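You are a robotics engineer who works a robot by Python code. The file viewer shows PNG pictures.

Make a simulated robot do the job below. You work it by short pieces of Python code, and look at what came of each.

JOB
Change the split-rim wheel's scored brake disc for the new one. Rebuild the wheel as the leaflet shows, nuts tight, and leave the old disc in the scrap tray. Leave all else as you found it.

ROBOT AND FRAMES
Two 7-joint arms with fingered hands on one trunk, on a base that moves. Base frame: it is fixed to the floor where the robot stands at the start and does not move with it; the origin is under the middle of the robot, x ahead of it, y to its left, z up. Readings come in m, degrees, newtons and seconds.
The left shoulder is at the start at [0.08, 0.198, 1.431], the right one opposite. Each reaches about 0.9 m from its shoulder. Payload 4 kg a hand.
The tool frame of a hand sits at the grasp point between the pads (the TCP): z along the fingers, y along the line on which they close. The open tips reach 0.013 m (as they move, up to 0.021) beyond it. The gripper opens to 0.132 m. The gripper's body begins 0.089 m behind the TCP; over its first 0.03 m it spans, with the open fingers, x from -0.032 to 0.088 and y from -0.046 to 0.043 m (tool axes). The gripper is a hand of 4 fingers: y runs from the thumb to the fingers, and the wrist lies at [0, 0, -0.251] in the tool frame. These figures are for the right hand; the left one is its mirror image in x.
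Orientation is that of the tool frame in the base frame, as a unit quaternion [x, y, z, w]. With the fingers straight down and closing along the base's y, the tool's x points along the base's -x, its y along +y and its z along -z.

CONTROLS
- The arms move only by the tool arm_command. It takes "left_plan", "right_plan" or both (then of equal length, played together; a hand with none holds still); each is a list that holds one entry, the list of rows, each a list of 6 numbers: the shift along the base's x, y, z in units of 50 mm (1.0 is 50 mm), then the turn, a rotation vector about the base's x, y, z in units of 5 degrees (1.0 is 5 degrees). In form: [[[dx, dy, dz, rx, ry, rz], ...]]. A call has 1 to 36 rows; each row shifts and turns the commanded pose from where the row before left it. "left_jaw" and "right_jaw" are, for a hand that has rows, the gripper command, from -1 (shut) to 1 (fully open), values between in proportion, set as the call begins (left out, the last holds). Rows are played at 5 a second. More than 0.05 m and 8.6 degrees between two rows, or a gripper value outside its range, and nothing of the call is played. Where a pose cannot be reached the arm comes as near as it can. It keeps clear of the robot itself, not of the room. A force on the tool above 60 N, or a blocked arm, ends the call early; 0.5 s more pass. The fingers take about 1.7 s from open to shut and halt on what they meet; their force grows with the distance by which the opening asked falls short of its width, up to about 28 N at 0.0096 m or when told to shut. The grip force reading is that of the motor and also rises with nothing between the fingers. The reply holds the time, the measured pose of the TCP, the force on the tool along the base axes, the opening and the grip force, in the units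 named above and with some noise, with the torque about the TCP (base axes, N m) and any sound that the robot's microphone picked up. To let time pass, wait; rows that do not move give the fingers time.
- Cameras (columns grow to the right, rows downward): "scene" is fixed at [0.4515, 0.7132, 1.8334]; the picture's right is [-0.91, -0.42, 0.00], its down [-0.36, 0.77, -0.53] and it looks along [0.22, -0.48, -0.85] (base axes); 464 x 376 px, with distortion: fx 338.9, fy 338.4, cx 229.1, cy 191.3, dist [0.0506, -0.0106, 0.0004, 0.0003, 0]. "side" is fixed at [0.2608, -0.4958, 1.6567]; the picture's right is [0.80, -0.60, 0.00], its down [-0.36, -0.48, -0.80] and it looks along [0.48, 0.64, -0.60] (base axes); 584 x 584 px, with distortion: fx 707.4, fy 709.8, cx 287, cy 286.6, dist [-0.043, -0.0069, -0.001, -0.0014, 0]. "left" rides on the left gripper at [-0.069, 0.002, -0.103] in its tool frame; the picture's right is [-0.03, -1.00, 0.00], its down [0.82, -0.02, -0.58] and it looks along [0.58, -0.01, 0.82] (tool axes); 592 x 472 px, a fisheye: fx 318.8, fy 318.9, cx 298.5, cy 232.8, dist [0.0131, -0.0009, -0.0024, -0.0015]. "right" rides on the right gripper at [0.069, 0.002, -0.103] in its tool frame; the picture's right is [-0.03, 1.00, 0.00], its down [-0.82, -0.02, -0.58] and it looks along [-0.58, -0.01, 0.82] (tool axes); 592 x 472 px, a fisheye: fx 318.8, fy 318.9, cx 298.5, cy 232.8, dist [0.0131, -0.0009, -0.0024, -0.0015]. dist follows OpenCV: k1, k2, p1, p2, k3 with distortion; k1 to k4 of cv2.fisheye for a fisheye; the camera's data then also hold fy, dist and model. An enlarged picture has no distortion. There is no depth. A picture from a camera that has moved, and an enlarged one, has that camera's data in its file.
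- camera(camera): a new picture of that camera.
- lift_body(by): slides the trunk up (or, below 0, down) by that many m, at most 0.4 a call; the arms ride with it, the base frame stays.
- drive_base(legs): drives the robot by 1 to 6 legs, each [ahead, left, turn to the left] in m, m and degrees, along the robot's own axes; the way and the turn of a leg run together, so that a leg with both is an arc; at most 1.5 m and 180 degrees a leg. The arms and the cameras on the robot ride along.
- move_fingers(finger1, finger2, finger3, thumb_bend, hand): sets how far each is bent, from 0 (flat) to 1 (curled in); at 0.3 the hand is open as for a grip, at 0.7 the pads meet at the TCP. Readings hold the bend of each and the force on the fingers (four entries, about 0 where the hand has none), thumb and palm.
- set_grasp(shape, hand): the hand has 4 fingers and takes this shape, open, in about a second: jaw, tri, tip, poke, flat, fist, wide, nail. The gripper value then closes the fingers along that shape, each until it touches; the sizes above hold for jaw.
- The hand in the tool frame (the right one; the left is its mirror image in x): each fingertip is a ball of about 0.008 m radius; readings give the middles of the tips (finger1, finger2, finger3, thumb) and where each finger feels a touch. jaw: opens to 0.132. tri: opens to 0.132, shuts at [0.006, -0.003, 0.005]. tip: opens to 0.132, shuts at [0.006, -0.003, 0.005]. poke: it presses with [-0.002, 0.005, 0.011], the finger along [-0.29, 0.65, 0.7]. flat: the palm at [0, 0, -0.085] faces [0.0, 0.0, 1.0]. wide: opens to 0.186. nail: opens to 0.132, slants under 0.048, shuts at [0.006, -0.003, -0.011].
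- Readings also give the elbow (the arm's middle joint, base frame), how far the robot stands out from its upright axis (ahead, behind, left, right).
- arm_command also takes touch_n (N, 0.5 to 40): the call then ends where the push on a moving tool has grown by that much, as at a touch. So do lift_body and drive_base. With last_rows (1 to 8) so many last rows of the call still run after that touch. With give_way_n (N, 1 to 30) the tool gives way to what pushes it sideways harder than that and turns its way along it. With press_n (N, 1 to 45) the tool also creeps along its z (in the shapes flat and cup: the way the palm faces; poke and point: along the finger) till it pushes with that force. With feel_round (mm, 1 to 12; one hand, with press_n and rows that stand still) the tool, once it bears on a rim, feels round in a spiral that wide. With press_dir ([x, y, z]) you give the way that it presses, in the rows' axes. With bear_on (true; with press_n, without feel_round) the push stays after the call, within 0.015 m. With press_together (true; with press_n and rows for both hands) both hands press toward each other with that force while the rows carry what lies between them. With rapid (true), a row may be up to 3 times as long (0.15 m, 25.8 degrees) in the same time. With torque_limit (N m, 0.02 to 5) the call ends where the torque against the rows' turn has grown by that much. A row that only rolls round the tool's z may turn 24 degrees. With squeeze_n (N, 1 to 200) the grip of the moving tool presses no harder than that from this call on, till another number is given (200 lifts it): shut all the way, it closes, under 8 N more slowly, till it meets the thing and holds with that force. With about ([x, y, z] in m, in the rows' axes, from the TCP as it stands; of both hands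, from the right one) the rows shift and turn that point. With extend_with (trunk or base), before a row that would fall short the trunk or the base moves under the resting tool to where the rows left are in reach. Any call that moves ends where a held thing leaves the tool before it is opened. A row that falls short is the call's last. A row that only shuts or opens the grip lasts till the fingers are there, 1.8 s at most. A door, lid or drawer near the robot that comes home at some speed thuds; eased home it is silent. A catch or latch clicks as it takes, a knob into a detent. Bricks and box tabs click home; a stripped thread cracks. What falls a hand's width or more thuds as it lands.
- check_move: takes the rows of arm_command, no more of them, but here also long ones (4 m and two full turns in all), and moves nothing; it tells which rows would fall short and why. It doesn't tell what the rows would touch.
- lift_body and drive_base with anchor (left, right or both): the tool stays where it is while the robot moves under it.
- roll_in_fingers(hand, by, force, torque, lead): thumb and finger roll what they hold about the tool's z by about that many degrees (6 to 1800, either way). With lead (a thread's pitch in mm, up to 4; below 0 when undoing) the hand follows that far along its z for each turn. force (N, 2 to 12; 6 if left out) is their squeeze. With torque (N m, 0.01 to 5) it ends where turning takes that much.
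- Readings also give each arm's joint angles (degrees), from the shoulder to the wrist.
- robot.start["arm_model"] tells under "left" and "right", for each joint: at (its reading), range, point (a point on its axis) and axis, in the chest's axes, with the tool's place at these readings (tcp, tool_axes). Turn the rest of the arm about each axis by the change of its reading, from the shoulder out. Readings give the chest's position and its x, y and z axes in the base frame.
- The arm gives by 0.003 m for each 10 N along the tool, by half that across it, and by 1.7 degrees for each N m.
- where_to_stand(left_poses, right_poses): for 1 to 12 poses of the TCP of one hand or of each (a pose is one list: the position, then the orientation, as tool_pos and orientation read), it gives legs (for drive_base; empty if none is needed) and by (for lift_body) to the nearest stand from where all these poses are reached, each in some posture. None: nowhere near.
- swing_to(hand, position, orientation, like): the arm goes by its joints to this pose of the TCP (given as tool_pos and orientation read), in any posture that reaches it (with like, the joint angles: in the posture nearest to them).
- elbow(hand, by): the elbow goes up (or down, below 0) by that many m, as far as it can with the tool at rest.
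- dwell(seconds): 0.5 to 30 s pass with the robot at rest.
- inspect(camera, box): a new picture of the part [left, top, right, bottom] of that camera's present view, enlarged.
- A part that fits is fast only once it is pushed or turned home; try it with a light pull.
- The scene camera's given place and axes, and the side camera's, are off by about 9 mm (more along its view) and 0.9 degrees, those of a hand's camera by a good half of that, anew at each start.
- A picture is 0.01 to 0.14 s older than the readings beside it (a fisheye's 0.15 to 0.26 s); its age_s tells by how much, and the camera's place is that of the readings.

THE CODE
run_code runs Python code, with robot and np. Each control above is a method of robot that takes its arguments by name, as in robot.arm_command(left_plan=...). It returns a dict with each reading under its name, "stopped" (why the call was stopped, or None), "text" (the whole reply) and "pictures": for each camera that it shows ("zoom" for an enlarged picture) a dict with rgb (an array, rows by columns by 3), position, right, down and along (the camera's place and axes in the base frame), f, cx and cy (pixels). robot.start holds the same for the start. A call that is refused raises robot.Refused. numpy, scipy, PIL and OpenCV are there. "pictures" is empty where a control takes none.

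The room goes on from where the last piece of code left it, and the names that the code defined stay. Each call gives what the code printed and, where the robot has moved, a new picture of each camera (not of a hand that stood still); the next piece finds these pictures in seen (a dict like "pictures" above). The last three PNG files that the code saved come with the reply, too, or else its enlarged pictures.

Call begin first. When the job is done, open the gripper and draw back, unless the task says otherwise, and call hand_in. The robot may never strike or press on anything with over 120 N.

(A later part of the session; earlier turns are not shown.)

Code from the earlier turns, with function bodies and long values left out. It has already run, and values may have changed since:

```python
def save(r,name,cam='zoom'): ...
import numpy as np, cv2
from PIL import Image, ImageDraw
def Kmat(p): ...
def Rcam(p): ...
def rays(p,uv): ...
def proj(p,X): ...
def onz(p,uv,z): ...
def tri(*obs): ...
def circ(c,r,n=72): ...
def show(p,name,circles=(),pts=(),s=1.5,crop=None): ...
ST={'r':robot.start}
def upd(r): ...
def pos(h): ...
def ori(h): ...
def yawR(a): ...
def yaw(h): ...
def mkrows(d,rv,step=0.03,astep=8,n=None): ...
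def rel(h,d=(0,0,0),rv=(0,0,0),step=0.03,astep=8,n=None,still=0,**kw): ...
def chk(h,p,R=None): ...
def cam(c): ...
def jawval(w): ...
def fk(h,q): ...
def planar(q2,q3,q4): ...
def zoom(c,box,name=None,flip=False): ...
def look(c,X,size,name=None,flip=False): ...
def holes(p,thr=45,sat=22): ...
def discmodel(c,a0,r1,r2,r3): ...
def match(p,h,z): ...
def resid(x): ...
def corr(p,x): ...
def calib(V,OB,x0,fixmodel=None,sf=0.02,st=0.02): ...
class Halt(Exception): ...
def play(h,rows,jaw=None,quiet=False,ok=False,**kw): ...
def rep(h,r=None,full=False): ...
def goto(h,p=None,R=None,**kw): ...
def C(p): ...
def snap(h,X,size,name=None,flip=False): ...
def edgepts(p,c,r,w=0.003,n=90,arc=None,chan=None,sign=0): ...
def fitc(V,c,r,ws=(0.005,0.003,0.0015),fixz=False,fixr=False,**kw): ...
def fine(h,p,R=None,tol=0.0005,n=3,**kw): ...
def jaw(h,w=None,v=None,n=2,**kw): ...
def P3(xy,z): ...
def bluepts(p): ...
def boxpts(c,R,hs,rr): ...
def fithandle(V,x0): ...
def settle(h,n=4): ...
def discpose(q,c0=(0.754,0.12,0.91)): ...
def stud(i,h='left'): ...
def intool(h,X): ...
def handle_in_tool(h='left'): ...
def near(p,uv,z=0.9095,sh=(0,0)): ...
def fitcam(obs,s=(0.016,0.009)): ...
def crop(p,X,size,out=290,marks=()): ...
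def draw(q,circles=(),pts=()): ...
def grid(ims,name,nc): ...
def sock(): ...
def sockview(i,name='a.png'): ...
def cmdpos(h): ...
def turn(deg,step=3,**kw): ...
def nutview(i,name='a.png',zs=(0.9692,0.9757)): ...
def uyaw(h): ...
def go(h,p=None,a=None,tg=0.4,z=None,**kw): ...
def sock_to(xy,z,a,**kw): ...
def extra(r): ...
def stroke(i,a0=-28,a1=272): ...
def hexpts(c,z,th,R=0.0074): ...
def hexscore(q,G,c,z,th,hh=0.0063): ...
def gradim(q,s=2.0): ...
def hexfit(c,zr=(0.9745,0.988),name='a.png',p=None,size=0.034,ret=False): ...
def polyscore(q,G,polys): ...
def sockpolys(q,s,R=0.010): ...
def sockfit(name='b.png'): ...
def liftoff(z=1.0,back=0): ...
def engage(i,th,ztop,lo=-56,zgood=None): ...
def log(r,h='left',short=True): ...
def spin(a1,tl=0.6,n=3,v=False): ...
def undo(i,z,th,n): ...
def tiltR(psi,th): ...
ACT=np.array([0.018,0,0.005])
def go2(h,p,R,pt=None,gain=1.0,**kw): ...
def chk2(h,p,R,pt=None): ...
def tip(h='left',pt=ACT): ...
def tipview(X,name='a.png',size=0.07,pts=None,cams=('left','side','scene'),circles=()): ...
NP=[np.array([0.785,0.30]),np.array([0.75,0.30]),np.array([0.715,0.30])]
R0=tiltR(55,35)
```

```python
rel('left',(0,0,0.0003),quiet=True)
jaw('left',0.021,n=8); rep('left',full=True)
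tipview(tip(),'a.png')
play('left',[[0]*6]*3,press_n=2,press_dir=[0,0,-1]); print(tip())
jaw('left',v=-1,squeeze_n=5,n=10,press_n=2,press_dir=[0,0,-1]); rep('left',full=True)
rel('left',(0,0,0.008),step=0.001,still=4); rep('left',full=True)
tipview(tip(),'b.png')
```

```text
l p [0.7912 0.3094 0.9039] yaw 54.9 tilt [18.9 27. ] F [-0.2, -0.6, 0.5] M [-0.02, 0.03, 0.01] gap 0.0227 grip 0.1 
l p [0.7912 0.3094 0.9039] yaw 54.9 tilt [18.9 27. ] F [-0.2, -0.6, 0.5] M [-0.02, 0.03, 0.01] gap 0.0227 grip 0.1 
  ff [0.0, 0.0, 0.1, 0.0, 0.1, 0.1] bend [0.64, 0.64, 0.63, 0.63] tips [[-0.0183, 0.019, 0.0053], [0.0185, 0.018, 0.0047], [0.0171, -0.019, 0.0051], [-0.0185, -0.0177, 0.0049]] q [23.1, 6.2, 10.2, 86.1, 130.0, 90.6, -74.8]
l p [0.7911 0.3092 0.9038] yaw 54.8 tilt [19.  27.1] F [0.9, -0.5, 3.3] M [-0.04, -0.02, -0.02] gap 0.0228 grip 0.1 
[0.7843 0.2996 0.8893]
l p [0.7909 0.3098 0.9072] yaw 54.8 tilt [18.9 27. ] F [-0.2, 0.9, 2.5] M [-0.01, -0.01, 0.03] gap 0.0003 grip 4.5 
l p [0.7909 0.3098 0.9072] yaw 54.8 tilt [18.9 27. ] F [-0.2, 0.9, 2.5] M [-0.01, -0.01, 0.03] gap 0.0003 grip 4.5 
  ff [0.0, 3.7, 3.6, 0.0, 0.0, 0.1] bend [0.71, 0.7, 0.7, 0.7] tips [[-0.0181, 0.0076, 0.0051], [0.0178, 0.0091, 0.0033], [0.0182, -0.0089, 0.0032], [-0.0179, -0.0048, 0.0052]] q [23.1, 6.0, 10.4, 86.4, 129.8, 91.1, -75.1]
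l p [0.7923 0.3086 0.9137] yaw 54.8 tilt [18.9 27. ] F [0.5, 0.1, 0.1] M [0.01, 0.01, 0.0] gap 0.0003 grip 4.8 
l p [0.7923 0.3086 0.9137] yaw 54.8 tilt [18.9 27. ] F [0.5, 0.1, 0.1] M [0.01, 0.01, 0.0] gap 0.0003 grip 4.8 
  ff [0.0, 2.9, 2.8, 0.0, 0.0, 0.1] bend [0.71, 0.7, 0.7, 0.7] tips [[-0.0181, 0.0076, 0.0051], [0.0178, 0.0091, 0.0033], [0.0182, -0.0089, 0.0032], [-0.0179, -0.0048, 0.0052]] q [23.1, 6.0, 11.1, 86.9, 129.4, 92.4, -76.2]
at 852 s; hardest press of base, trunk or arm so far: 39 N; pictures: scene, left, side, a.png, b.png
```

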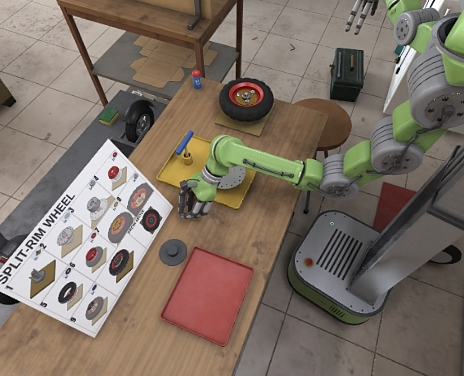

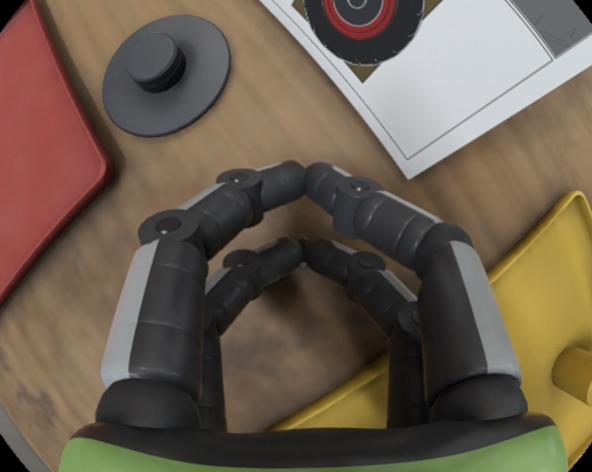

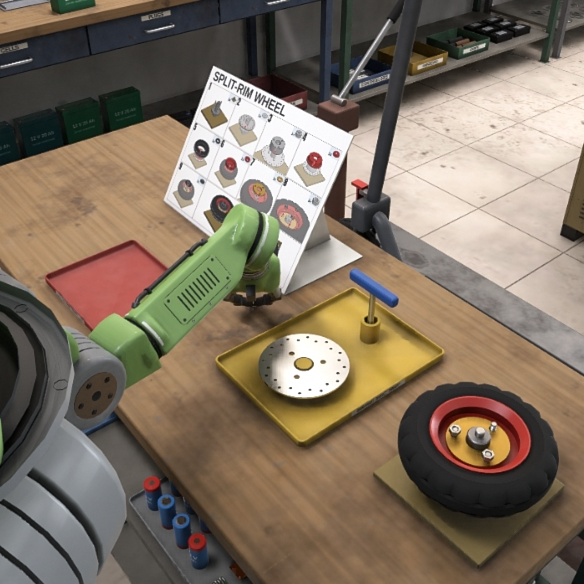

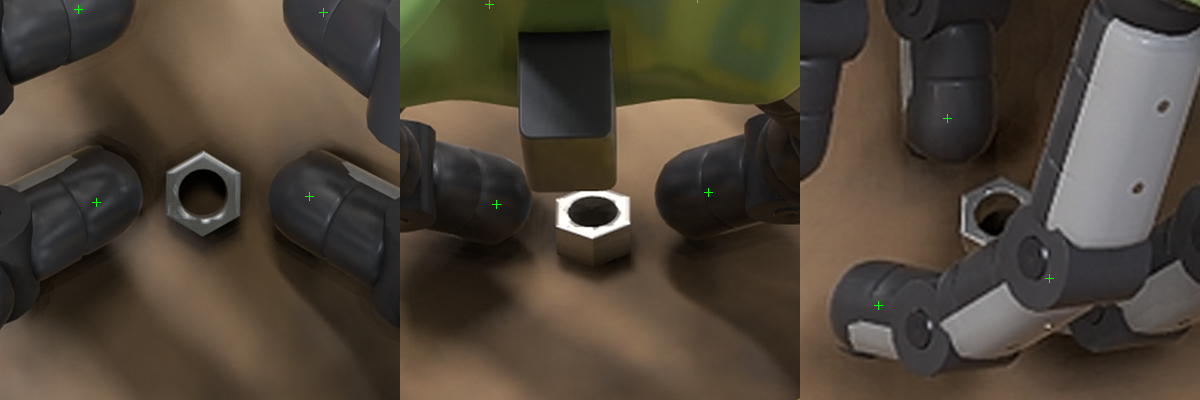

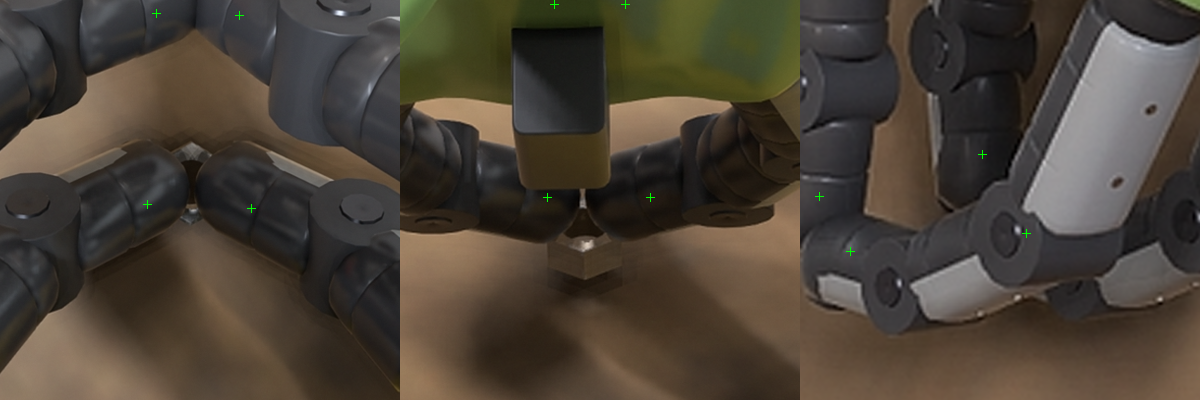

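```python
r=rel('left',(0,0,-0.012),step=0.001,touch_n=1.5); print(tip())
jaw('left',0.021,n=8,quiet=True)
tipview(tip(),'a.png')
r=rel('left',(0,0,-0.008),step=0.001,touch_n=3); print(tip())
rel('left',(0,0,-0.001),still=3); print(tip())
jaw('left',v=-1,squeeze_n=4,n=10); rep('left',full=True); print(tip())
rel('left',(0,0,0.008),step=0.001,still=4); rep('left',full=True)
tipview(tip(),'b.png')
```

```text
l p [0.7924 0.31   0.9064] yaw 54.8 tilt [18.9 27. ] F [-0.1, 0.4, 1.8] M [0.0, 0.01, 0.0] gap 0.0003 grip 5.3 STOP
[0.7855 0.3003 0.892 ]
l p [0.7914 0.3099 0.9044] yaw 54.8 tilt [18.9 27. ] F [0.2, 0.0, 1.4] M [-0.03, -0.02, 0.02] gap 0.021 grip 0.0 STOP
[0.7845 0.3002 0.89  ]
l p [0.7912 0.3099 0.904 ] yaw 54.8 tilt [19. 27.] F [0.4, 0.7, 2.4] M [-0.05, -0.02, 0.01] gap 0.0219 grip 0.0 
[0.7844 0.3002 0.8895]
l p [0.7912 0.3096 0.9078] yaw 54.8 tilt [19. 27.] F [0.3, 0.8, 7.0] M [-0.05, 0.04, -0.01] gap 0.0013 grip 4.3 
l p [0.7912 0.3096 0.9078] yaw 54.8 tilt [19. 27.] F [0.3, 0.8, 7.0] M [-0.05, 0.04, -0.01] gap 0.0013 grip 4.3 
  ff [0.1, 5.5, 5.7, 0.0, 0.0, 0.1] bend [0.71, 0.7, 0.7, 0.7] tips [[-0.0178, 0.0047, 0.0054], [0.0183, 0.0089, 0.0035], [0.0179, -0.0079, 0.0039], [-0.0182, -0.0074, 0.0046]] q [23.0, 6.1, 10.5, 86.0, 129.9, 90.7, -74.8]
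[0.7844 0.2999 0.8933]
l p [0.7916 0.3103 0.9108] yaw 54.8 tilt [18.9 27. ] F [0.3, 0.3, 0.4] M [0.01, 0.03, -0.01] gap 0.0012 grip 3.9 
l p [0.7916 0.3103 0.9108] yaw 54.8 tilt [18.9 27. ] F [0.3, 0.3, 0.4] M [0.01, 0.03, -0.01] gap 0.0012 grip 3.9 
  ff [0.1, 2.8, 3.0, 0.0, 0.1, 0.1] bend [0.71, 0.69, 0.71, 0.7] tips [[-0.0178, 0.0047, 0.0054], [0.0179, 0.0089, 0.0051], [0.0182, -0.0072, 0.0044], [-0.0182, -0.0074, 0.0046]] q [23.1, 5.9, 11.0, 86.6, 129.5, 91.8, -75.7]
at 865 s; hardest press of base, trunk or arm so far: 39 N; pictures: scene, left, side, a.png, b.png
```

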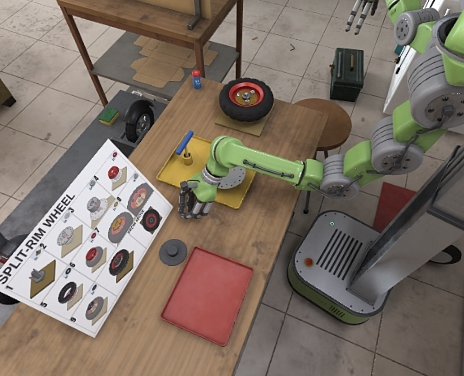

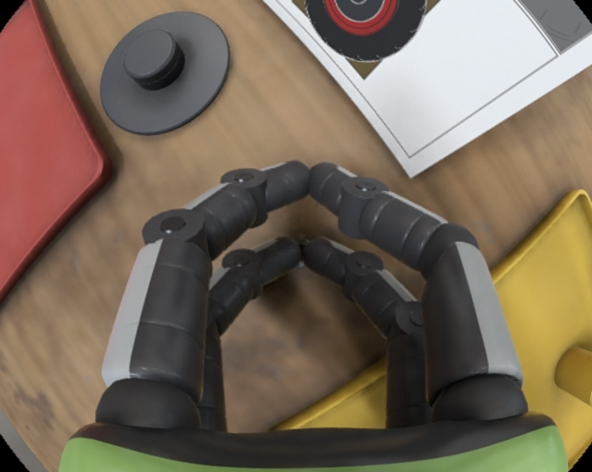

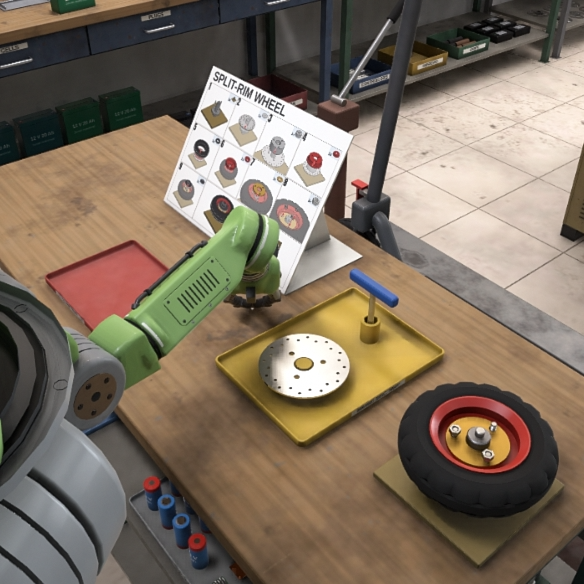

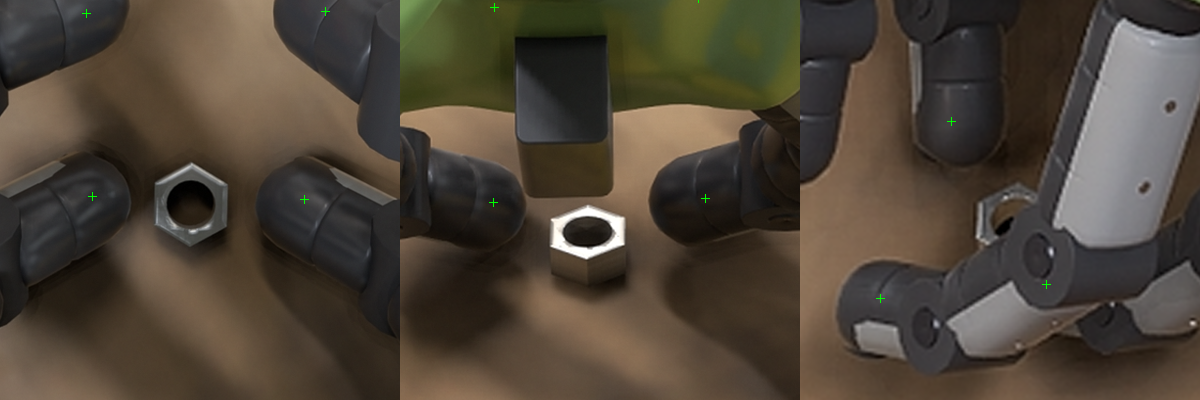

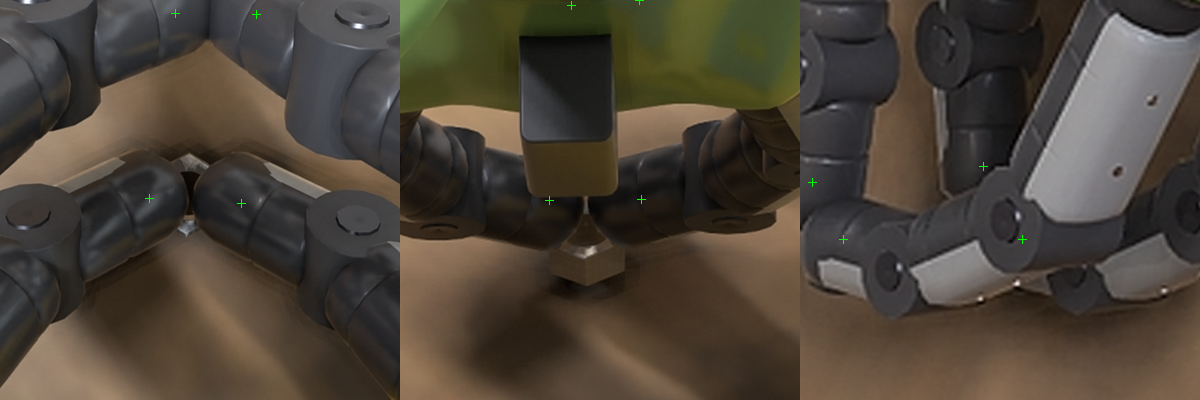

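```python
r=rel('left',(0,0,-0.012),step=0.001,touch_n=1.5); print(tip())
jaw('left',0.021,n=8,quiet=True)
r=rel('left',(0,0,-0.008),step=0.001,touch_n=3); print(tip())
rel('left',(0,0,-0.002),still=3); print(tip())
jaw('left',0.0075,squeeze_n=6,n=8); rep('left',full=True); print(tip())
rel('left',(0,0,0.010),step=0.001,still=4); rep('left',full=True)
tipview(tip(),'b.png')
upd(robot.dwell(seconds=15)); rep('left',full=True); tipview(tip(),'c.png')
```

```text
l p [0.7907 0.3084 0.9064] yaw 54.8 tilt [18.9 27. ] F [0.3, -0.4, 1.8] M [-0.02, -0.01, 0.0] gap 0.0012 grip 4.1 STOP
[0.7838 0.2987 0.892 ]
l p [0.7928 0.3095 0.9058] yaw 54.9 tilt [18.7 27. ] F [-0.4, 0.2, 1.0] M [-0.06, 0.05, 0.0] gap 0.0204 grip 0.0 STOP
[0.7859 0.2998 0.8914]
l p [0.7928 0.3094 0.9056] yaw 54.8 tilt [19.1 27.1] F [0.9, 1.0, 4.4] M [-0.06, 0.04, 0.02] gap 0.0209 grip 0.0 
[0.786  0.2998 0.8911]
l p [0.7921 0.3086 0.9045] yaw 54.9 tilt [18.8 27.1] F [-0.3, -0.3, 4.6] M [-0.06, 0.08, 0.0] gap 0.0085 grip 0.0 
l p [0.7921 0.3086 0.9045] yaw 54.9 tilt [18.8 27.1] F [-0.3, -0.3, 4.6] M [-0.06, 0.08, 0.0] gap 0.0085 grip 0.0 
  ff [0.0, 2.9, 2.1, 0.1, 0.1, 0.0] bend [0.68, 0.67, 0.68, 0.67] tips [[-0.0185, 0.0112, 0.0052], [0.018, 0.0124, 0.0063], [0.0183, -0.012, 0.0056], [-0.018, -0.0127, 0.0051]] q [23.0, 6.1, 10.5, 85.8, 129.9, 90.6, -74.7]
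[0.7852 0.2989 0.8901]
l p [0.7927 0.3087 0.9134] yaw 54.9 tilt [18.8 27.1] F [0.3, -0.1, -0.3] M [0.02, -0.03, -0.01] gap 0.0089 grip 0.0 
l p [0.7927 0.3087 0.9134] yaw 54.9 tilt [18.8 27.1] F [0.3, -0.1, -0.3] M [0.02, -0.03, -0.01] gap 0.0089 grip 0.0 
  ff [0.0, 0.0, 0.0, 0.1, 0.0, 0.1] bend [0.68, 0.68, 0.67, 0.67] tips [[-0.0185, 0.0112, 0.0052], [0.0178, 0.0123, 0.0046], [0.0183, -0.012, 0.0056], [-0.018, -0.0127, 0.0051]] q [23.0, 5.8, 11.4, 86.5, 129.4, 92.2, -75.9]
l p [0.7928 0.3087 0.9133] yaw 54.9 tilt [18.8 27.1] F [0.3, 0.2, 0.9] M [0.01, 0.04, 0.02] gap 0.0089 grip 0.1 
  ff [0.0, 0.0, 0.1, 0.0, 0.0, 0.0] bend [0.68, 0.68, 0.67, 0.67] tips [[-0.0185, 0.0112, 0.0052], [0.0178, 0.0123, 0.0046], [0.0183, -0.012, 0.0056], [-0.018, -0.0127, 0.0051]] q [23.0, 5.8, 11.4, 86.5, 129.4, 92.2, -75.9]
at 892 s; hardest press of base, trunk or arm so far: 39 N; pictures: scene, left, side, b.png, c.png
```

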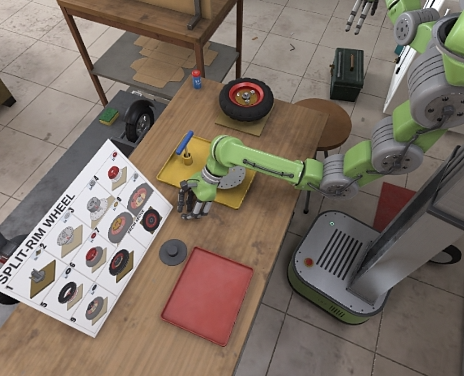

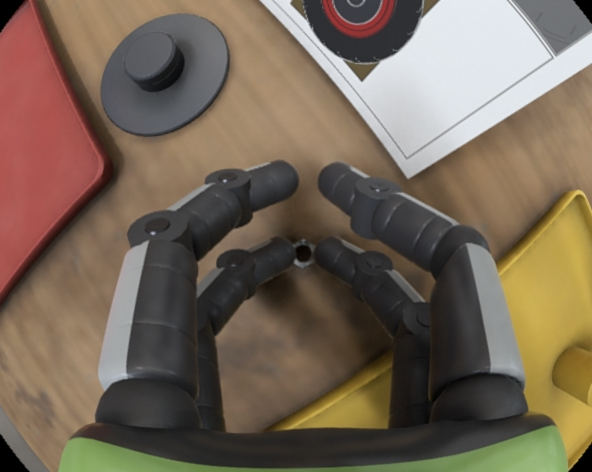

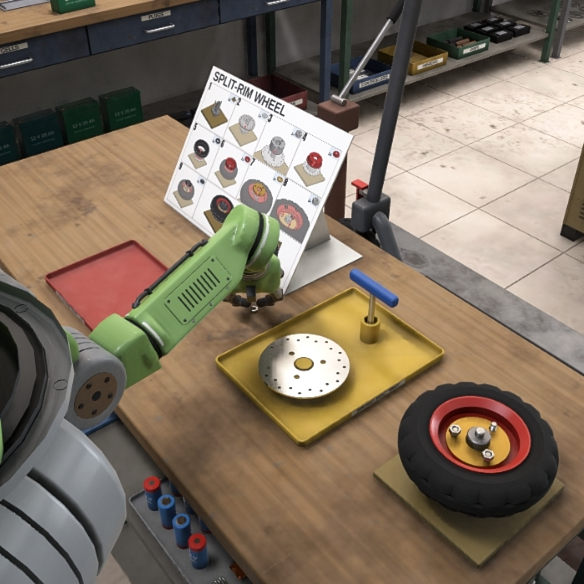

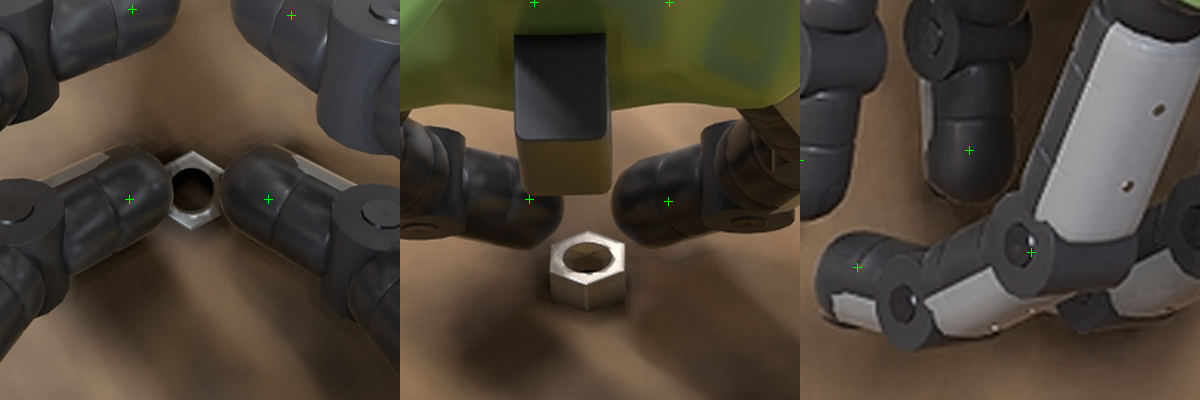

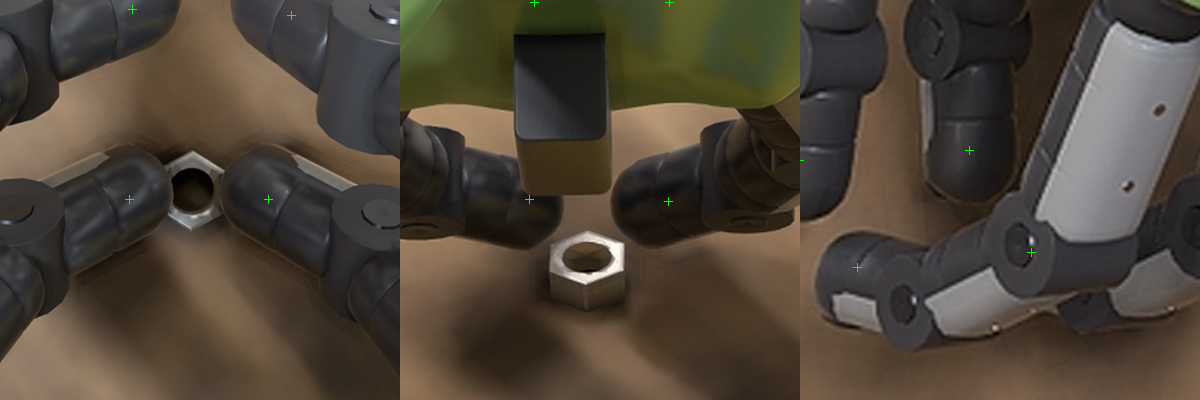

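```python
jaw('left',0.021,n=4,quiet=True)
r=rel('left',(0,0,-0.016),step=0.001,touch_n=3); print(tip())
rel('left',(0,0,-0.004),n=2,still=3); print(tip())
jaw('left',v=-1,squeeze_n=5,n=10); rep('left',full=True); print(tip())
rel('left',(0,0,0.016),step=0.001,still=4); rep('left',full=True)
tipview(tip(),'b.png')
for k in range(2):
    rel('left',(0.02,0,0),n=1,quiet=True); rel('left',(-0.02,0,0),n=1,quiet=True); rel('left',(0,0.02,0),n=1,quiet=True); rel('left',(0,-0.02,0),n=1,quiet=True)
upd(robot.dwell(seconds=15)); rep('left',full=True); tipview(tip(),'c.png')
```

```text
l p [0.7918 0.3085 0.9048] yaw 54.9 tilt [18.9 27. ] F [0.7, 0.3, 1.0] M [0.0, 0.0, -0.01] gap 0.0211 grip 0.1 STOP
[0.785  0.2988 0.8904]
l p [0.792  0.3085 0.9047] yaw 54.8 tilt [18.8 27.1] F [-2.2, -0.6, 7.6] M [-0.04, 0.17, 0.0] gap 0.0209 grip 0.1 
[0.7851 0.2989 0.8903]
l p [0.7927 0.31   0.9052] yaw 54.8 tilt [19.1 27.1] F [1.0, 0.7, 7.0] M [-0.07, 0.03, -0.02] gap 0.0033 grip 4.9 
l p [0.7927 0.31   0.9052] yaw 54.8 tilt [19.1 27.1] F [1.0, 0.7, 7.0] M [-0.07, 0.03, -0.02] gap 0.0033 grip 4.9 
  ff [0.1, 6.8, 6.3, 0.0, 0.0, 0.0] bend [0.71, 0.69, 0.68, 0.7] tips [[-0.0172, 0.0068, 0.0046], [0.0175, 0.01, 0.0051], [0.0179, -0.0111, 0.0063], [-0.0185, -0.0069, 0.0038]] q [23.1, 6.1, 10.6, 85.4, 130.1, 90.0, -74.5]
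[0.7859 0.3004 0.8907]
l p [0.7905 0.3102 0.9154] yaw 54.9 tilt [18.8 27. ] F [-0.1, 0.0, 0.4] M [0.02, 0.03, 0.03] gap 0.0021 grip 4.7 
l p [0.7905 0.3102 0.9154] yaw 54.9 tilt [18.8 27. ] F [-0.1, 0.0, 0.4] M [0.02, 0.03, 0.03] gap 0.0021 grip 4.7 
  ff [0.0, 3.1, 3.2, 0.1, 0.0, 0.0] bend [0.71, 0.7, 0.7, 0.7] tips [[-0.0172, 0.0068, 0.0046], [0.0176, 0.0084, 0.0039], [0.0181, -0.0088, 0.0038], [-0.0185, -0.0069, 0.0038]] q [23.1, 5.5, 12.0, 86.9, 129.2, 92.9, -76.6]
l p [0.7926 0.3089 0.9165] yaw 54.9 tilt [18.9 27. ] F [-0.1, 0.4, -0.6] M [-0.04, 0.01, 0.02] gap 0.0021 grip 5.2 
  ff [0.0, 3.0, 3.0, 0.0, 0.0, 0.0] bend [0.71, 0.7, 0.7, 0.7] tips [[-0.0172, 0.0068, 0.0046], [0.0176, 0.0084, 0.0039], [0.0181, -0.0088, 0.0038], [-0.0185, -0.0069, 0.0038]] q [23.0, 4.6, 13.5, 83.7, 130.1, 89.8, -74.1]
at 926 s; hardest press of base, trunk or arm so far: 39 N; pictures: scene, left, side, b.png, c.png
```

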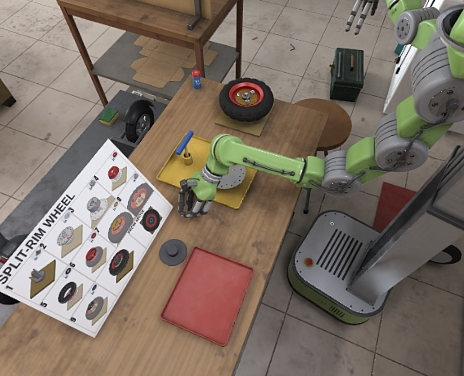

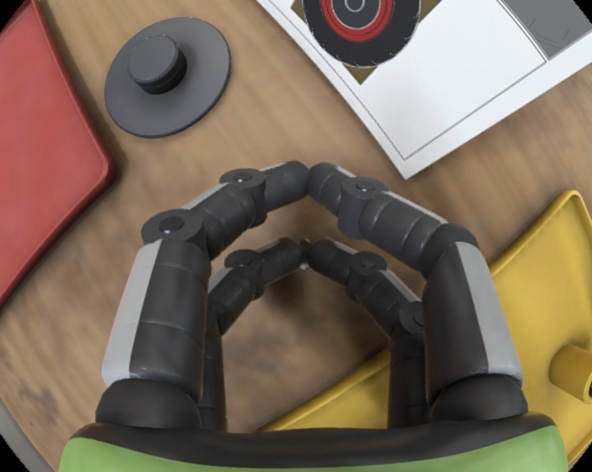

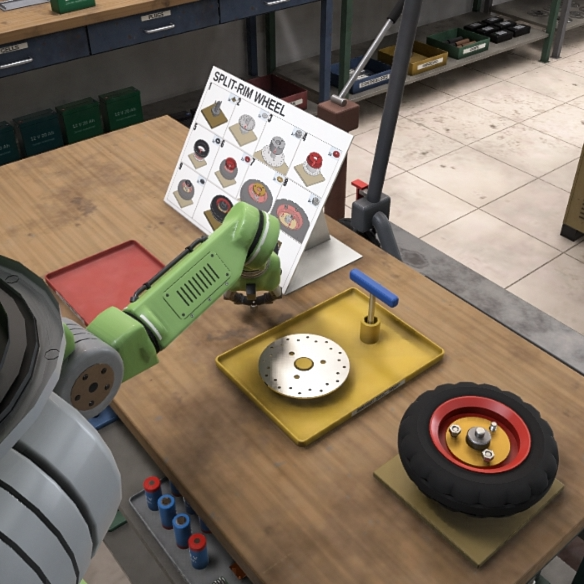

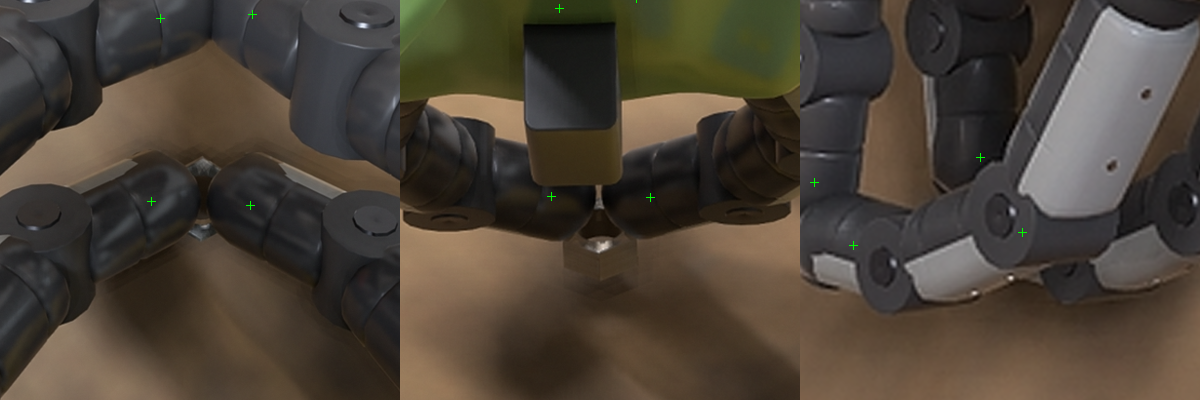

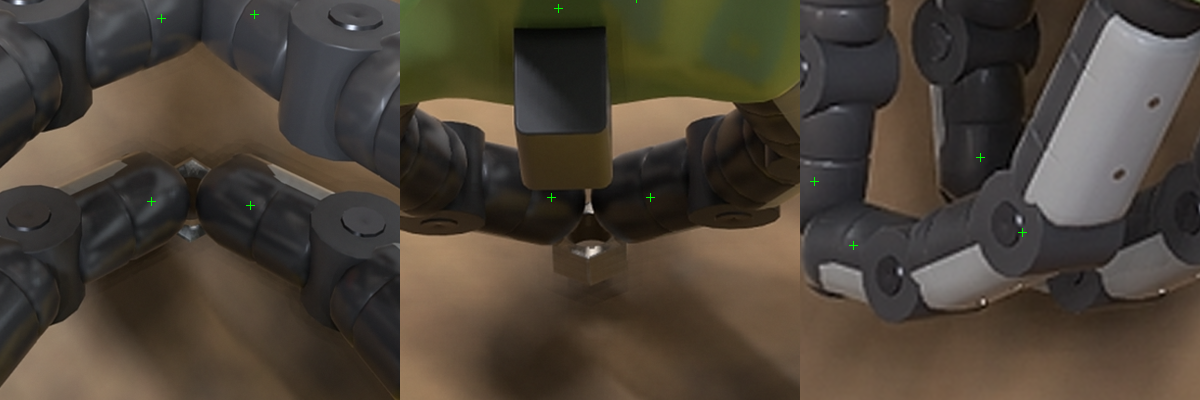

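```python
r=rel('left',(0,0,-0.016),step=0.001,touch_n=1.5); print(tip())
jaw('left',0.021,n=8,quiet=True)
rel('left',(0,0,0.01),step=0.003,quiet=True); tipview(tip()-[0,0,0.01],'a.png')
rel('left',(0,0,0.09),quiet=True)
ACTV=np.array([0.0168,0.0006,0.0059])
def chkpath(h,L,pt=None,n=5):
    p0=cmdpos(h); R0=ori(h); rows=[]
    for p,R in L:
        p=np.asarray(p,float)-(0 if pt is None else R.apply(pt)); rows+=mkrows(p-p0,(R*R0.inv()).as_rotvec(degrees=True),n=n); p0,R0=p,R
    return robot.check_move(**{h+'_plan':[rows]})['text'].split('\n')[0][:230]
for i,psi in ((1,-58),(1,-45),(1,-35),(2,62),(2,50),(2,75)):
    R=tiltR(psi,35); print(i,psi,chkpath('left',[(P3((0.80,0.1),1.04),tiltR(30,35)),(P3(stud(i),1.04),tiltR(10,35)),(P3(stud(i),1.03),R),(P3(stud(i),0.978),R)],ACTV))
```

```text
l p [0.7909 0.3104 0.9071] yaw 54.9 tilt [18.9 27. ] F [0.3, -1.2, 2.1] M [-0.01, 0.02, -0.03] gap 0.0021 grip 4.9 STOP
[0.7841 0.3007 0.8927]
1 -58 left hand would fall short: row 17, 18, 19, 20 (row 17: joint 5 at its end (1 is at the shoulder); short by 0.006 m and 0.0 degrees; another posture of the arm reaches the last pose; with extend_with the robot looks for a place fr
1 -45 every row is in reach
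1 -35 every row is in reach
2 62 every row is in reach
2 50 every row is in reach
2 75 left hand would fall short: row 20 (row 20: the arm is stretched; short by 0.011 m and 0.0 degrees; the last pose is in reach with the trunk moved by -0.05 m; with extend_with the robot looks for a place from which the rows are in
at 933 s; hardest press of base, trunk or arm so far: 39 N; pictures: scene, left, side, a.png
```

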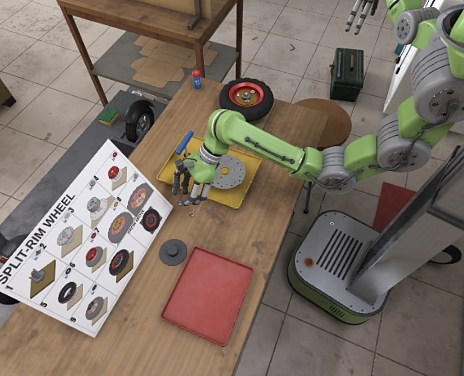

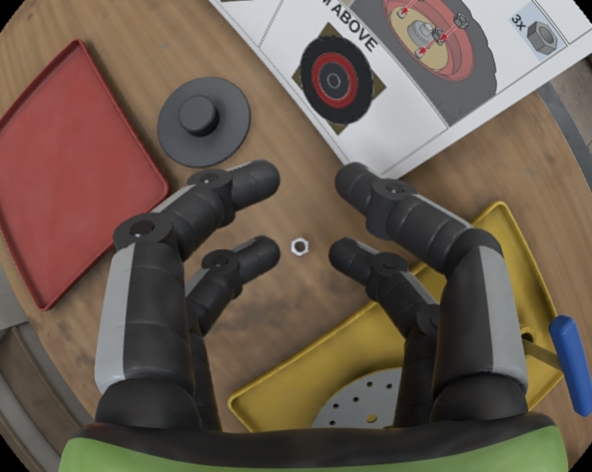

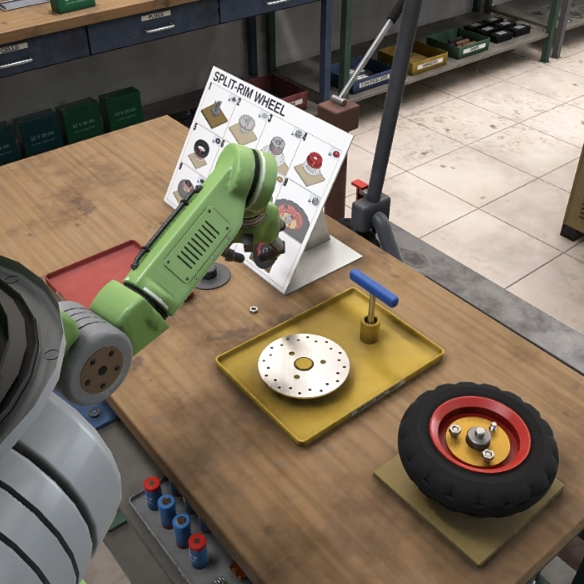

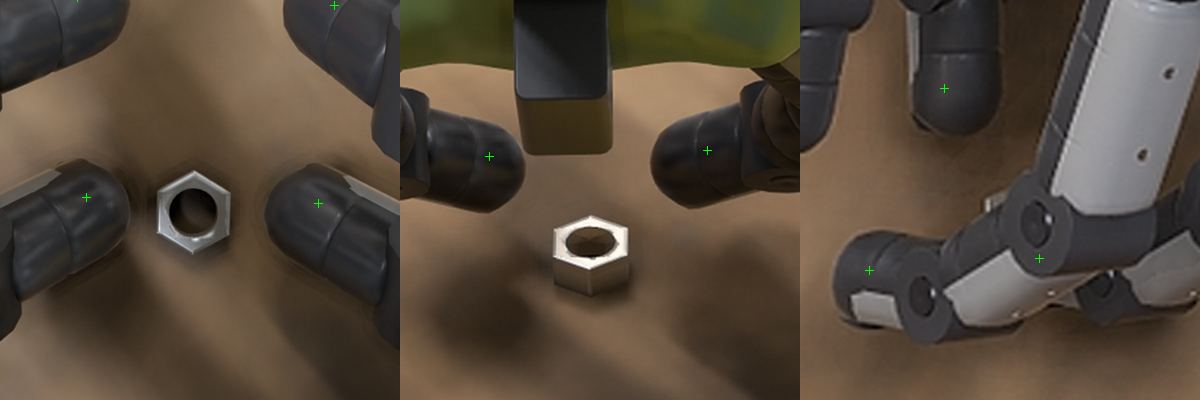

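```python
def hexcam(c,z,rng=0.004,h='left'):
    X=P3(c,z); p=snap(h,X,0.06); q=crop(p,X,0.045,400); c=np.array(c,float)
    def sc(G,c,th):
        T=hexpts(c,z,th); return polyscore(q,G,[T[k]+(T[k+1]-T[k])*np.linspace(.1,.9,6)[:,None] for k in range(6)]+[circ(P3(c,z),0.0042,20)])
    G=gradim(q,3.5); g=np.arange(-rng,rng+1e-6,0.0007)
    _,dx,dy,t0=max((sc(G,c+[dx,dy],th),dx,dy,th) for dx in g for dy in g for th in range(0,60,10))
    c=c+[dx,dy]; G=gradim(q,1.5); g=np.arange(-3,4)*0.0002
    s,dx,dy,th=max((sc(G,c+[dx,dy],th),dx,dy,th) for dx in g for dy in g for th in t0+np.arange(-8,9,2))
    c=c+[dx,dy]; T=hexpts(c,z,th); ST['im']=draw(q,[np.vstack([T[k]+(T[k+1]-T[k])*np.linspace(0,1,5)[:,None] for k in range(6)])],[tip(h,ACTV)])
    print('hex at',c,'angle',th%60,'score %.1f'%s,' nut - tips mm',((c-tip(h,ACTV)[:2])*1000).round(1),'tip z %.4f'%tip(h,ACTV)[2]); return c,th%60
def over_nut(i,psi):
    R=tiltR(psi,35)
    go2('left',P3(stud(i),1.03),R,ACTV,quiet=True,jaw=jawval(0.021)); go2('left',P3(stud(i),0.992),R,ACTV,step=0.01,still=4,quiet=True)
    c,th=hexcam(stud(i),0.9803); e=c-tip('left',ACTV)[:2]
    rel('left',(e[0],e[1],-0.003),n=2,still=1,quiet=True)
    r=rel('left',(0,0,0.9783-tip('left',ACTV)[2]),step=0.002,touch_n=2,still=3)
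    c,th=hexcam(stud(i),0.9803); Image.fromarray(ST['im']).save('b.png'); tipview(P3(stud(i),0.980),'a.png',size=0.1,pts=[])
    return c-tip('left',ACTV)[:2]
go2('left',P3((0.80,0.15),1.04),tiltR(35,35),ACTV,quiet=True); go2('left',P3((0.79,-0.08),1.04),tiltR(10,35),ACTV,quiet=True)
e=over_nut(1,-47); rep('left',full=True)
```

```text
hex at [ 0.7899 -0.1477] angle 10 score 15.0  nut - tips mm [ 1.4 -0.8] tip z 0.9927
l p [ 0.7974 -0.1559  0.9954] yaw -46.9 tilt [ 22.5 -24.1] F [-0.3, -1.0, 1.7] M [0.05, 0.0, -0.03] gap 0.0215 grip 0.1 STOP
hex at [ 0.789  -0.1479] angle 10 score 16.5  nut - tips mm [-1.8  0.1] tip z 0.9809
l p [ 0.7974 -0.1559  0.9954] yaw -46.9 tilt [ 22.5 -24.1] F [-0.3, -1.0, 1.7] M [0.05, 0.0, -0.03] gap 0.0215 grip 0.1 STOP
  ff [0.1, 1.9, 0.1, 0.1, 0.1, 0.0] bend [0.64, 0.64, 0.64, 0.63] tips [[-0.0188, 0.0183, 0.0045], [0.0175, 0.0178, 0.0049], [0.0176, -0.019, 0.0048], [-0.0179, -0.019, 0.005]] q [-11.0, 3.1, 24.9, 86.8, 164.3, 99.3, -144.0]
at 944 s; hardest press of base, trunk or arm so far: 39 N; pictures: scene, left, side, b.png, a.png
```

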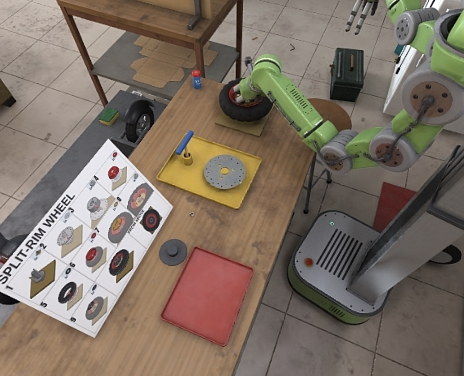

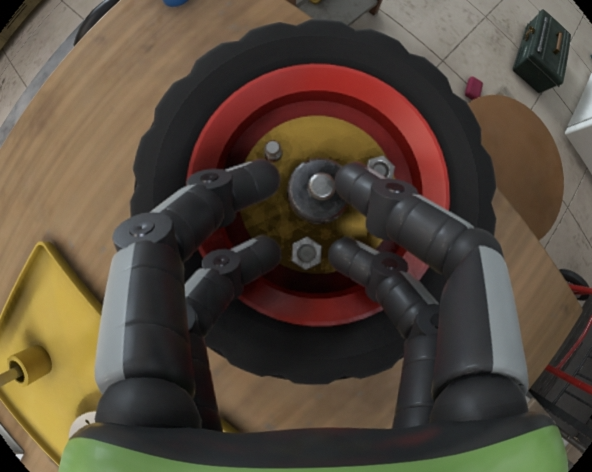

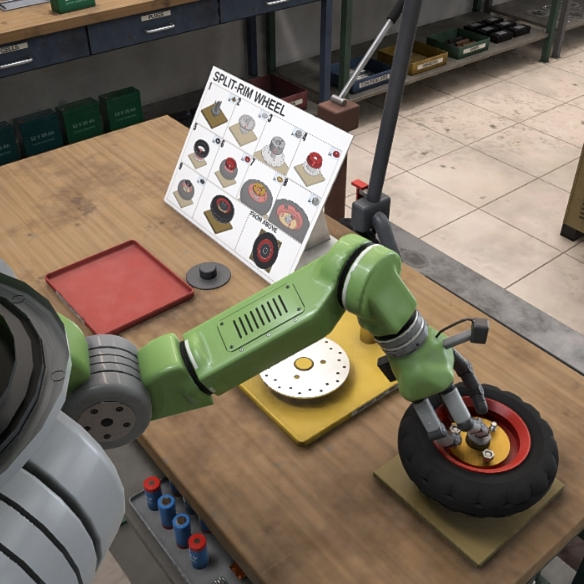

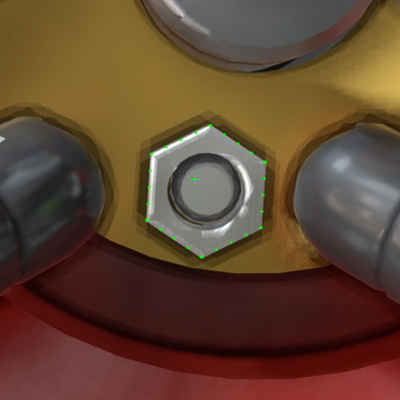

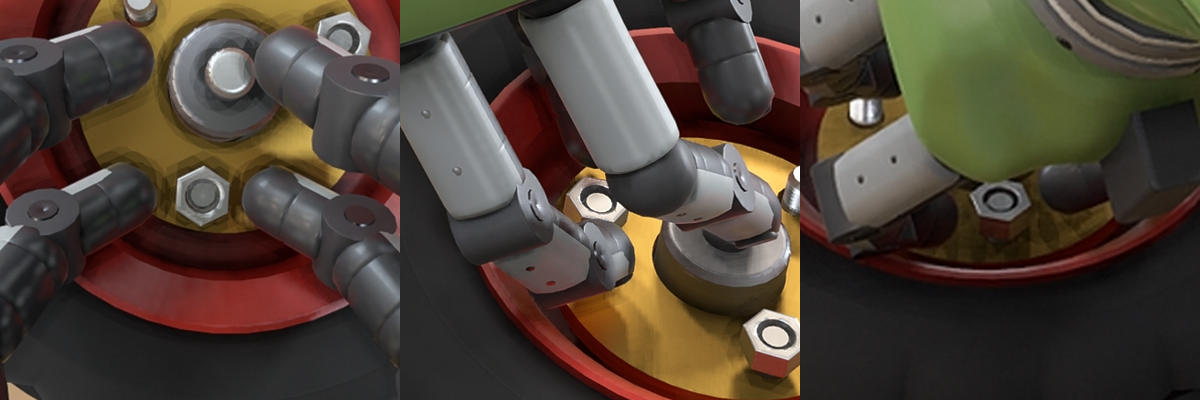

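```python
rel('left',(-0.0014,-0.0003,0.0005),n=2,jaw=jawval(0.0165),still=3,quiet=True)
r=rel('left',(0,0,-0.0025),step=0.001,touch_n=2,still=2); print(tip('left',ACTV))
jaw('left',v=-1,squeeze_n=6,n=10); rep('left',full=True)
r=rel('left',(0,0,0.012),step=0.001,touch_n=3); rep('left',full=True)
tipview(tip(),'b.png',pts=[])
```

```text
l p [ 0.7961 -0.1564  0.994 ] yaw -46.7 tilt [ 22.6 -24.1] F [0.7, -1.2, 1.0] M [0.0, 0.02, 0.0] gap 0.0165 grip 0.0 STOP
[ 0.7894 -0.1485  0.9795]
l p [ 0.7962 -0.1564  0.994 ] yaw -46.8 tilt [ 22.4 -24.2] F [-0.6, -0.6, -0.7] M [0.0, -0.03, -0.01] gap 0.0034 grip 5.9 
l p [ 0.7962 -0.1564  0.994 ] yaw -46.8 tilt [ 22.4 -24.2] F [-0.6, -0.6, -0.7] M [0.0, -0.03, -0.01] gap 0.0034 grip 5.9 
  ff [0.1, 4.6, 4.7, 0.0, 0.1, 0.0] bend [0.71, 0.68, 0.68, 0.71] tips [[-0.0178, 0.0062, 0.0042], [0.0181, 0.0116, 0.0049], [0.0173, -0.0127, 0.0048], [-0.0183, -0.0058, 0.0047]] q [-11.1, 3.4, 24.5, 87.6, 164.0, 100.1, -144.0]
l p [ 0.7966 -0.1553  1.0047] yaw -46.8 tilt [ 22.4 -24.2] F [-0.7, 0.0, -0.8] M [-0.02, 0.01, 0.02] gap 0.0034 grip 5.8 
l p [ 0.7966 -0.1553  1.0047] yaw -46.8 tilt [ 22.4 -24.2] F [-0.7, 0.0, -0.8] M [-0.02, 0.01, 0.02] gap 0.0034 grip 5.8 
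  ff [0.0, 4.8, 4.7, 0.0, 0.0, 0.0] bend [0.71, 0.68, 0.68, 0.71] tips [[-0.0178, 0.0062, 0.0042], [0.0181, 0.0116, 0.0049], [0.0173, -0.0127, 0.0048], [-0.0183, -0.0058, 0.0047]] q [-11.1, 3.5, 25.7, 88.1, 162.8, 102.5, -144.6]
at 953 s; hardest press of base, trunk or arm so far: 39 N; pictures: scene, left, side, b.png
```

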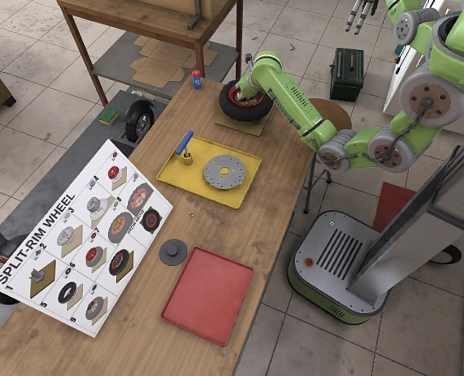

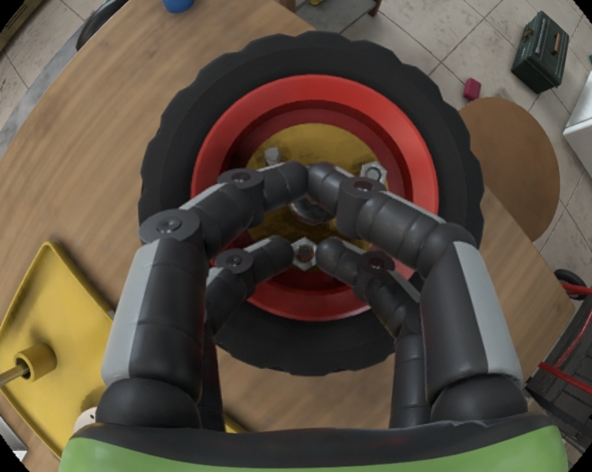

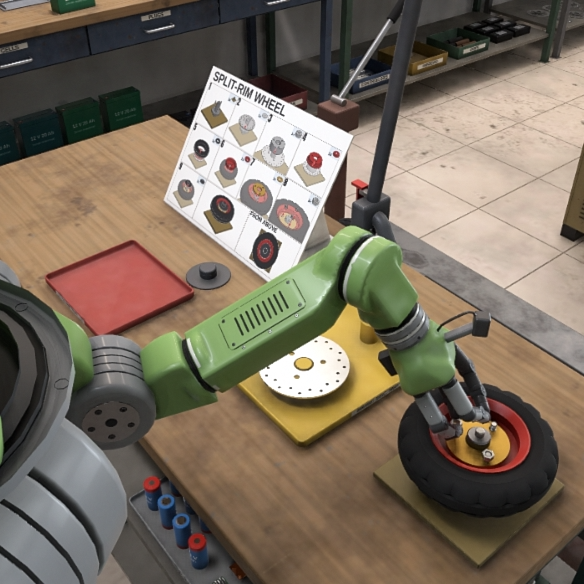

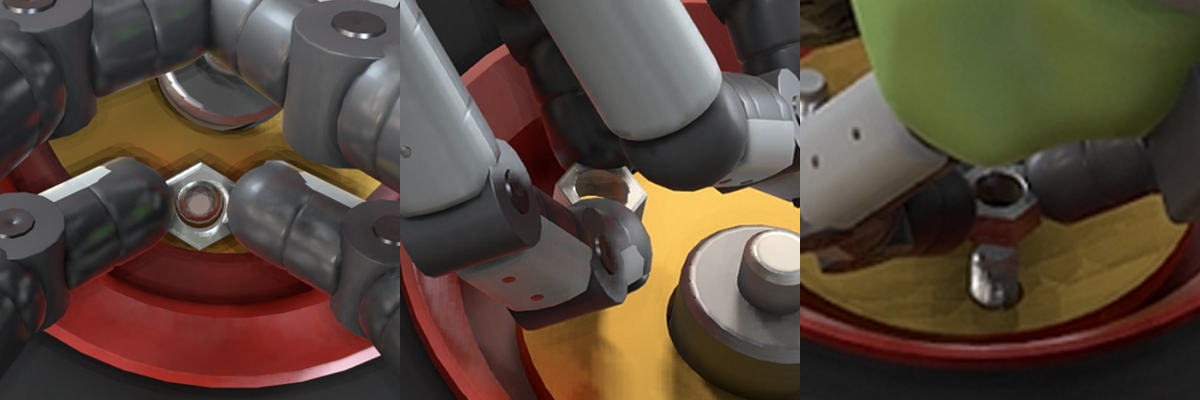

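```python
def park_nut(xy):
    R0=tiltR(55,35)
    go2('left',P3(tip('left',ACTV),1.035),ori('left'),ACTV,step=0.01,quiet=True)
    go2('left',P3((0.79,-0.08),1.035),tiltR(10,35),ACTV,step=0.02,astep=6,quiet=True)
    go2('left',P3((0.79,0.15),1.03),tiltR(45,35),ACTV,step=0.02,astep=6,quiet=True)
    go2('left',P3(xy,0.97),R0,ACTV,step=0.02,quiet=True); go2('left',P3(xy,0.905),R0,ACTV,step=0.015,still=2,quiet=True)
    r=rel('left',(0,0,-0.022),step=0.0015,touch_n=2); print(tip('left',ACTV)); rep('left',full=True)
    jaw('left',0.021,n=8,quiet=True); rel('left',(0,0,0.012),step=0.003,quiet=True,still=2)
    tipview(P3(xy,0.887),'c.png',size=0.1,pts=[])
    if max(ST['r']['left_finger forces'])>0.6: raise Halt('still touching')
    rel('left',(0,0,0.08),quiet=True)
    go2('left',P3((0.79,0.15),1.04),tiltR(45,35),ACTV,quiet=True)
park_nut(NP[1])
go2('left',P3((0.79,-0.08),1.04),tiltR(45,35),ACTV,quiet=True)
def over_nut(i,psi):
    R=tiltR(psi,35)
    go2('left',P3(stud(i),1.03),R,ACTV,quiet=True,jaw=jawval(0.018)); go2('left',P3(stud(i),0.992),R,ACTV,step=0.01,still=4,quiet=True)
    c,th=hexcam(stud(i),0.9803); e=(c-tip('left',ACTV)[:2])*0.7
    rel('left',(e[0],e[1],-0.003),n=2,still=1,quiet=True)
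    r=rel('left',(0,0,0.9783-tip('left',ACTV)[2]),step=0.002,touch_n=2,still=3)
    c,th=hexcam(stud(i),0.9803); Image.fromarray(ST['im']).save('b.png'); tipview(P3(stud(i),0.980),'a.png',size=0.1,pts=[])
    return c-tip('left',ACTV)[:2]
e=over_nut(2,59); rep('left',full=True)
```

```text
l p [0.7566 0.309  0.9046] yaw 55.1 tilt [18.9 27.2] F [0.4, 0.5, 1.5] M [-0.04, 0.0, -0.03] gap 0.0034 grip 5.6 STOP
[0.7502 0.3009 0.8901]
l p [0.7566 0.309  0.9046] yaw 55.1 tilt [18.9 27.2] F [0.4, 0.5, 1.5] M [-0.04, 0.0, -0.03] gap 0.0034 grip 5.6 STOP
  ff [0.0, 6.1, 5.1, 0.1, 0.0, 0.0] bend [0.71, 0.68, 0.68, 0.71] tips [[-0.0178, 0.0062, 0.0042], [0.0181, 0.0116, 0.0049], [0.0176, -0.014, 0.0053], [-0.0183, -0.0058, 0.0047]] q [24.1, -4.6, 19.5, 85.1, 131.4, 87.0, -72.9]
hex at [ 0.7905 -0.1986] angle 2 score 14.3  nut - tips mm [-1.3 -1.2] tip z 0.9904
l p [ 0.7964 -0.1909  0.9929] yaw 59.0 tilt [16.9 28.3] F [-1.1, 0.5, 1.0] M [-0.04, -0.02, -0.01] gap 0.0189 grip 0.1 STOP
hex at [ 0.7895 -0.1993] angle 2 score 14.0  nut - tips mm [-1.1  0.1] tip z 0.9784
l p [ 0.7964 -0.1909  0.9929] yaw 59.0 tilt [16.9 28.3] F [-1.1, 0.5, 1.0] M [-0.04, -0.02, -0.01] gap 0.0189 grip 0.1 STOP
  ff [0.0, 0.1, 1.4, 0.0, 0.0, 0.0] bend [0.65, 0.65, 0.65, 0.64] tips [[-0.0182, 0.0168, 0.0052], [0.0179, 0.016, 0.0041], [0.0182, -0.0156, 0.0047], [-0.0176, -0.0178, 0.0055]] q [-35.4, 45.0, 7.4, 40.4, 101.6, 125.0, -33.7]
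at 981 s; hardest press of base, trunk or arm so far: 39 N; pictures: scene, left, side, c.png, b.png, a.png
```

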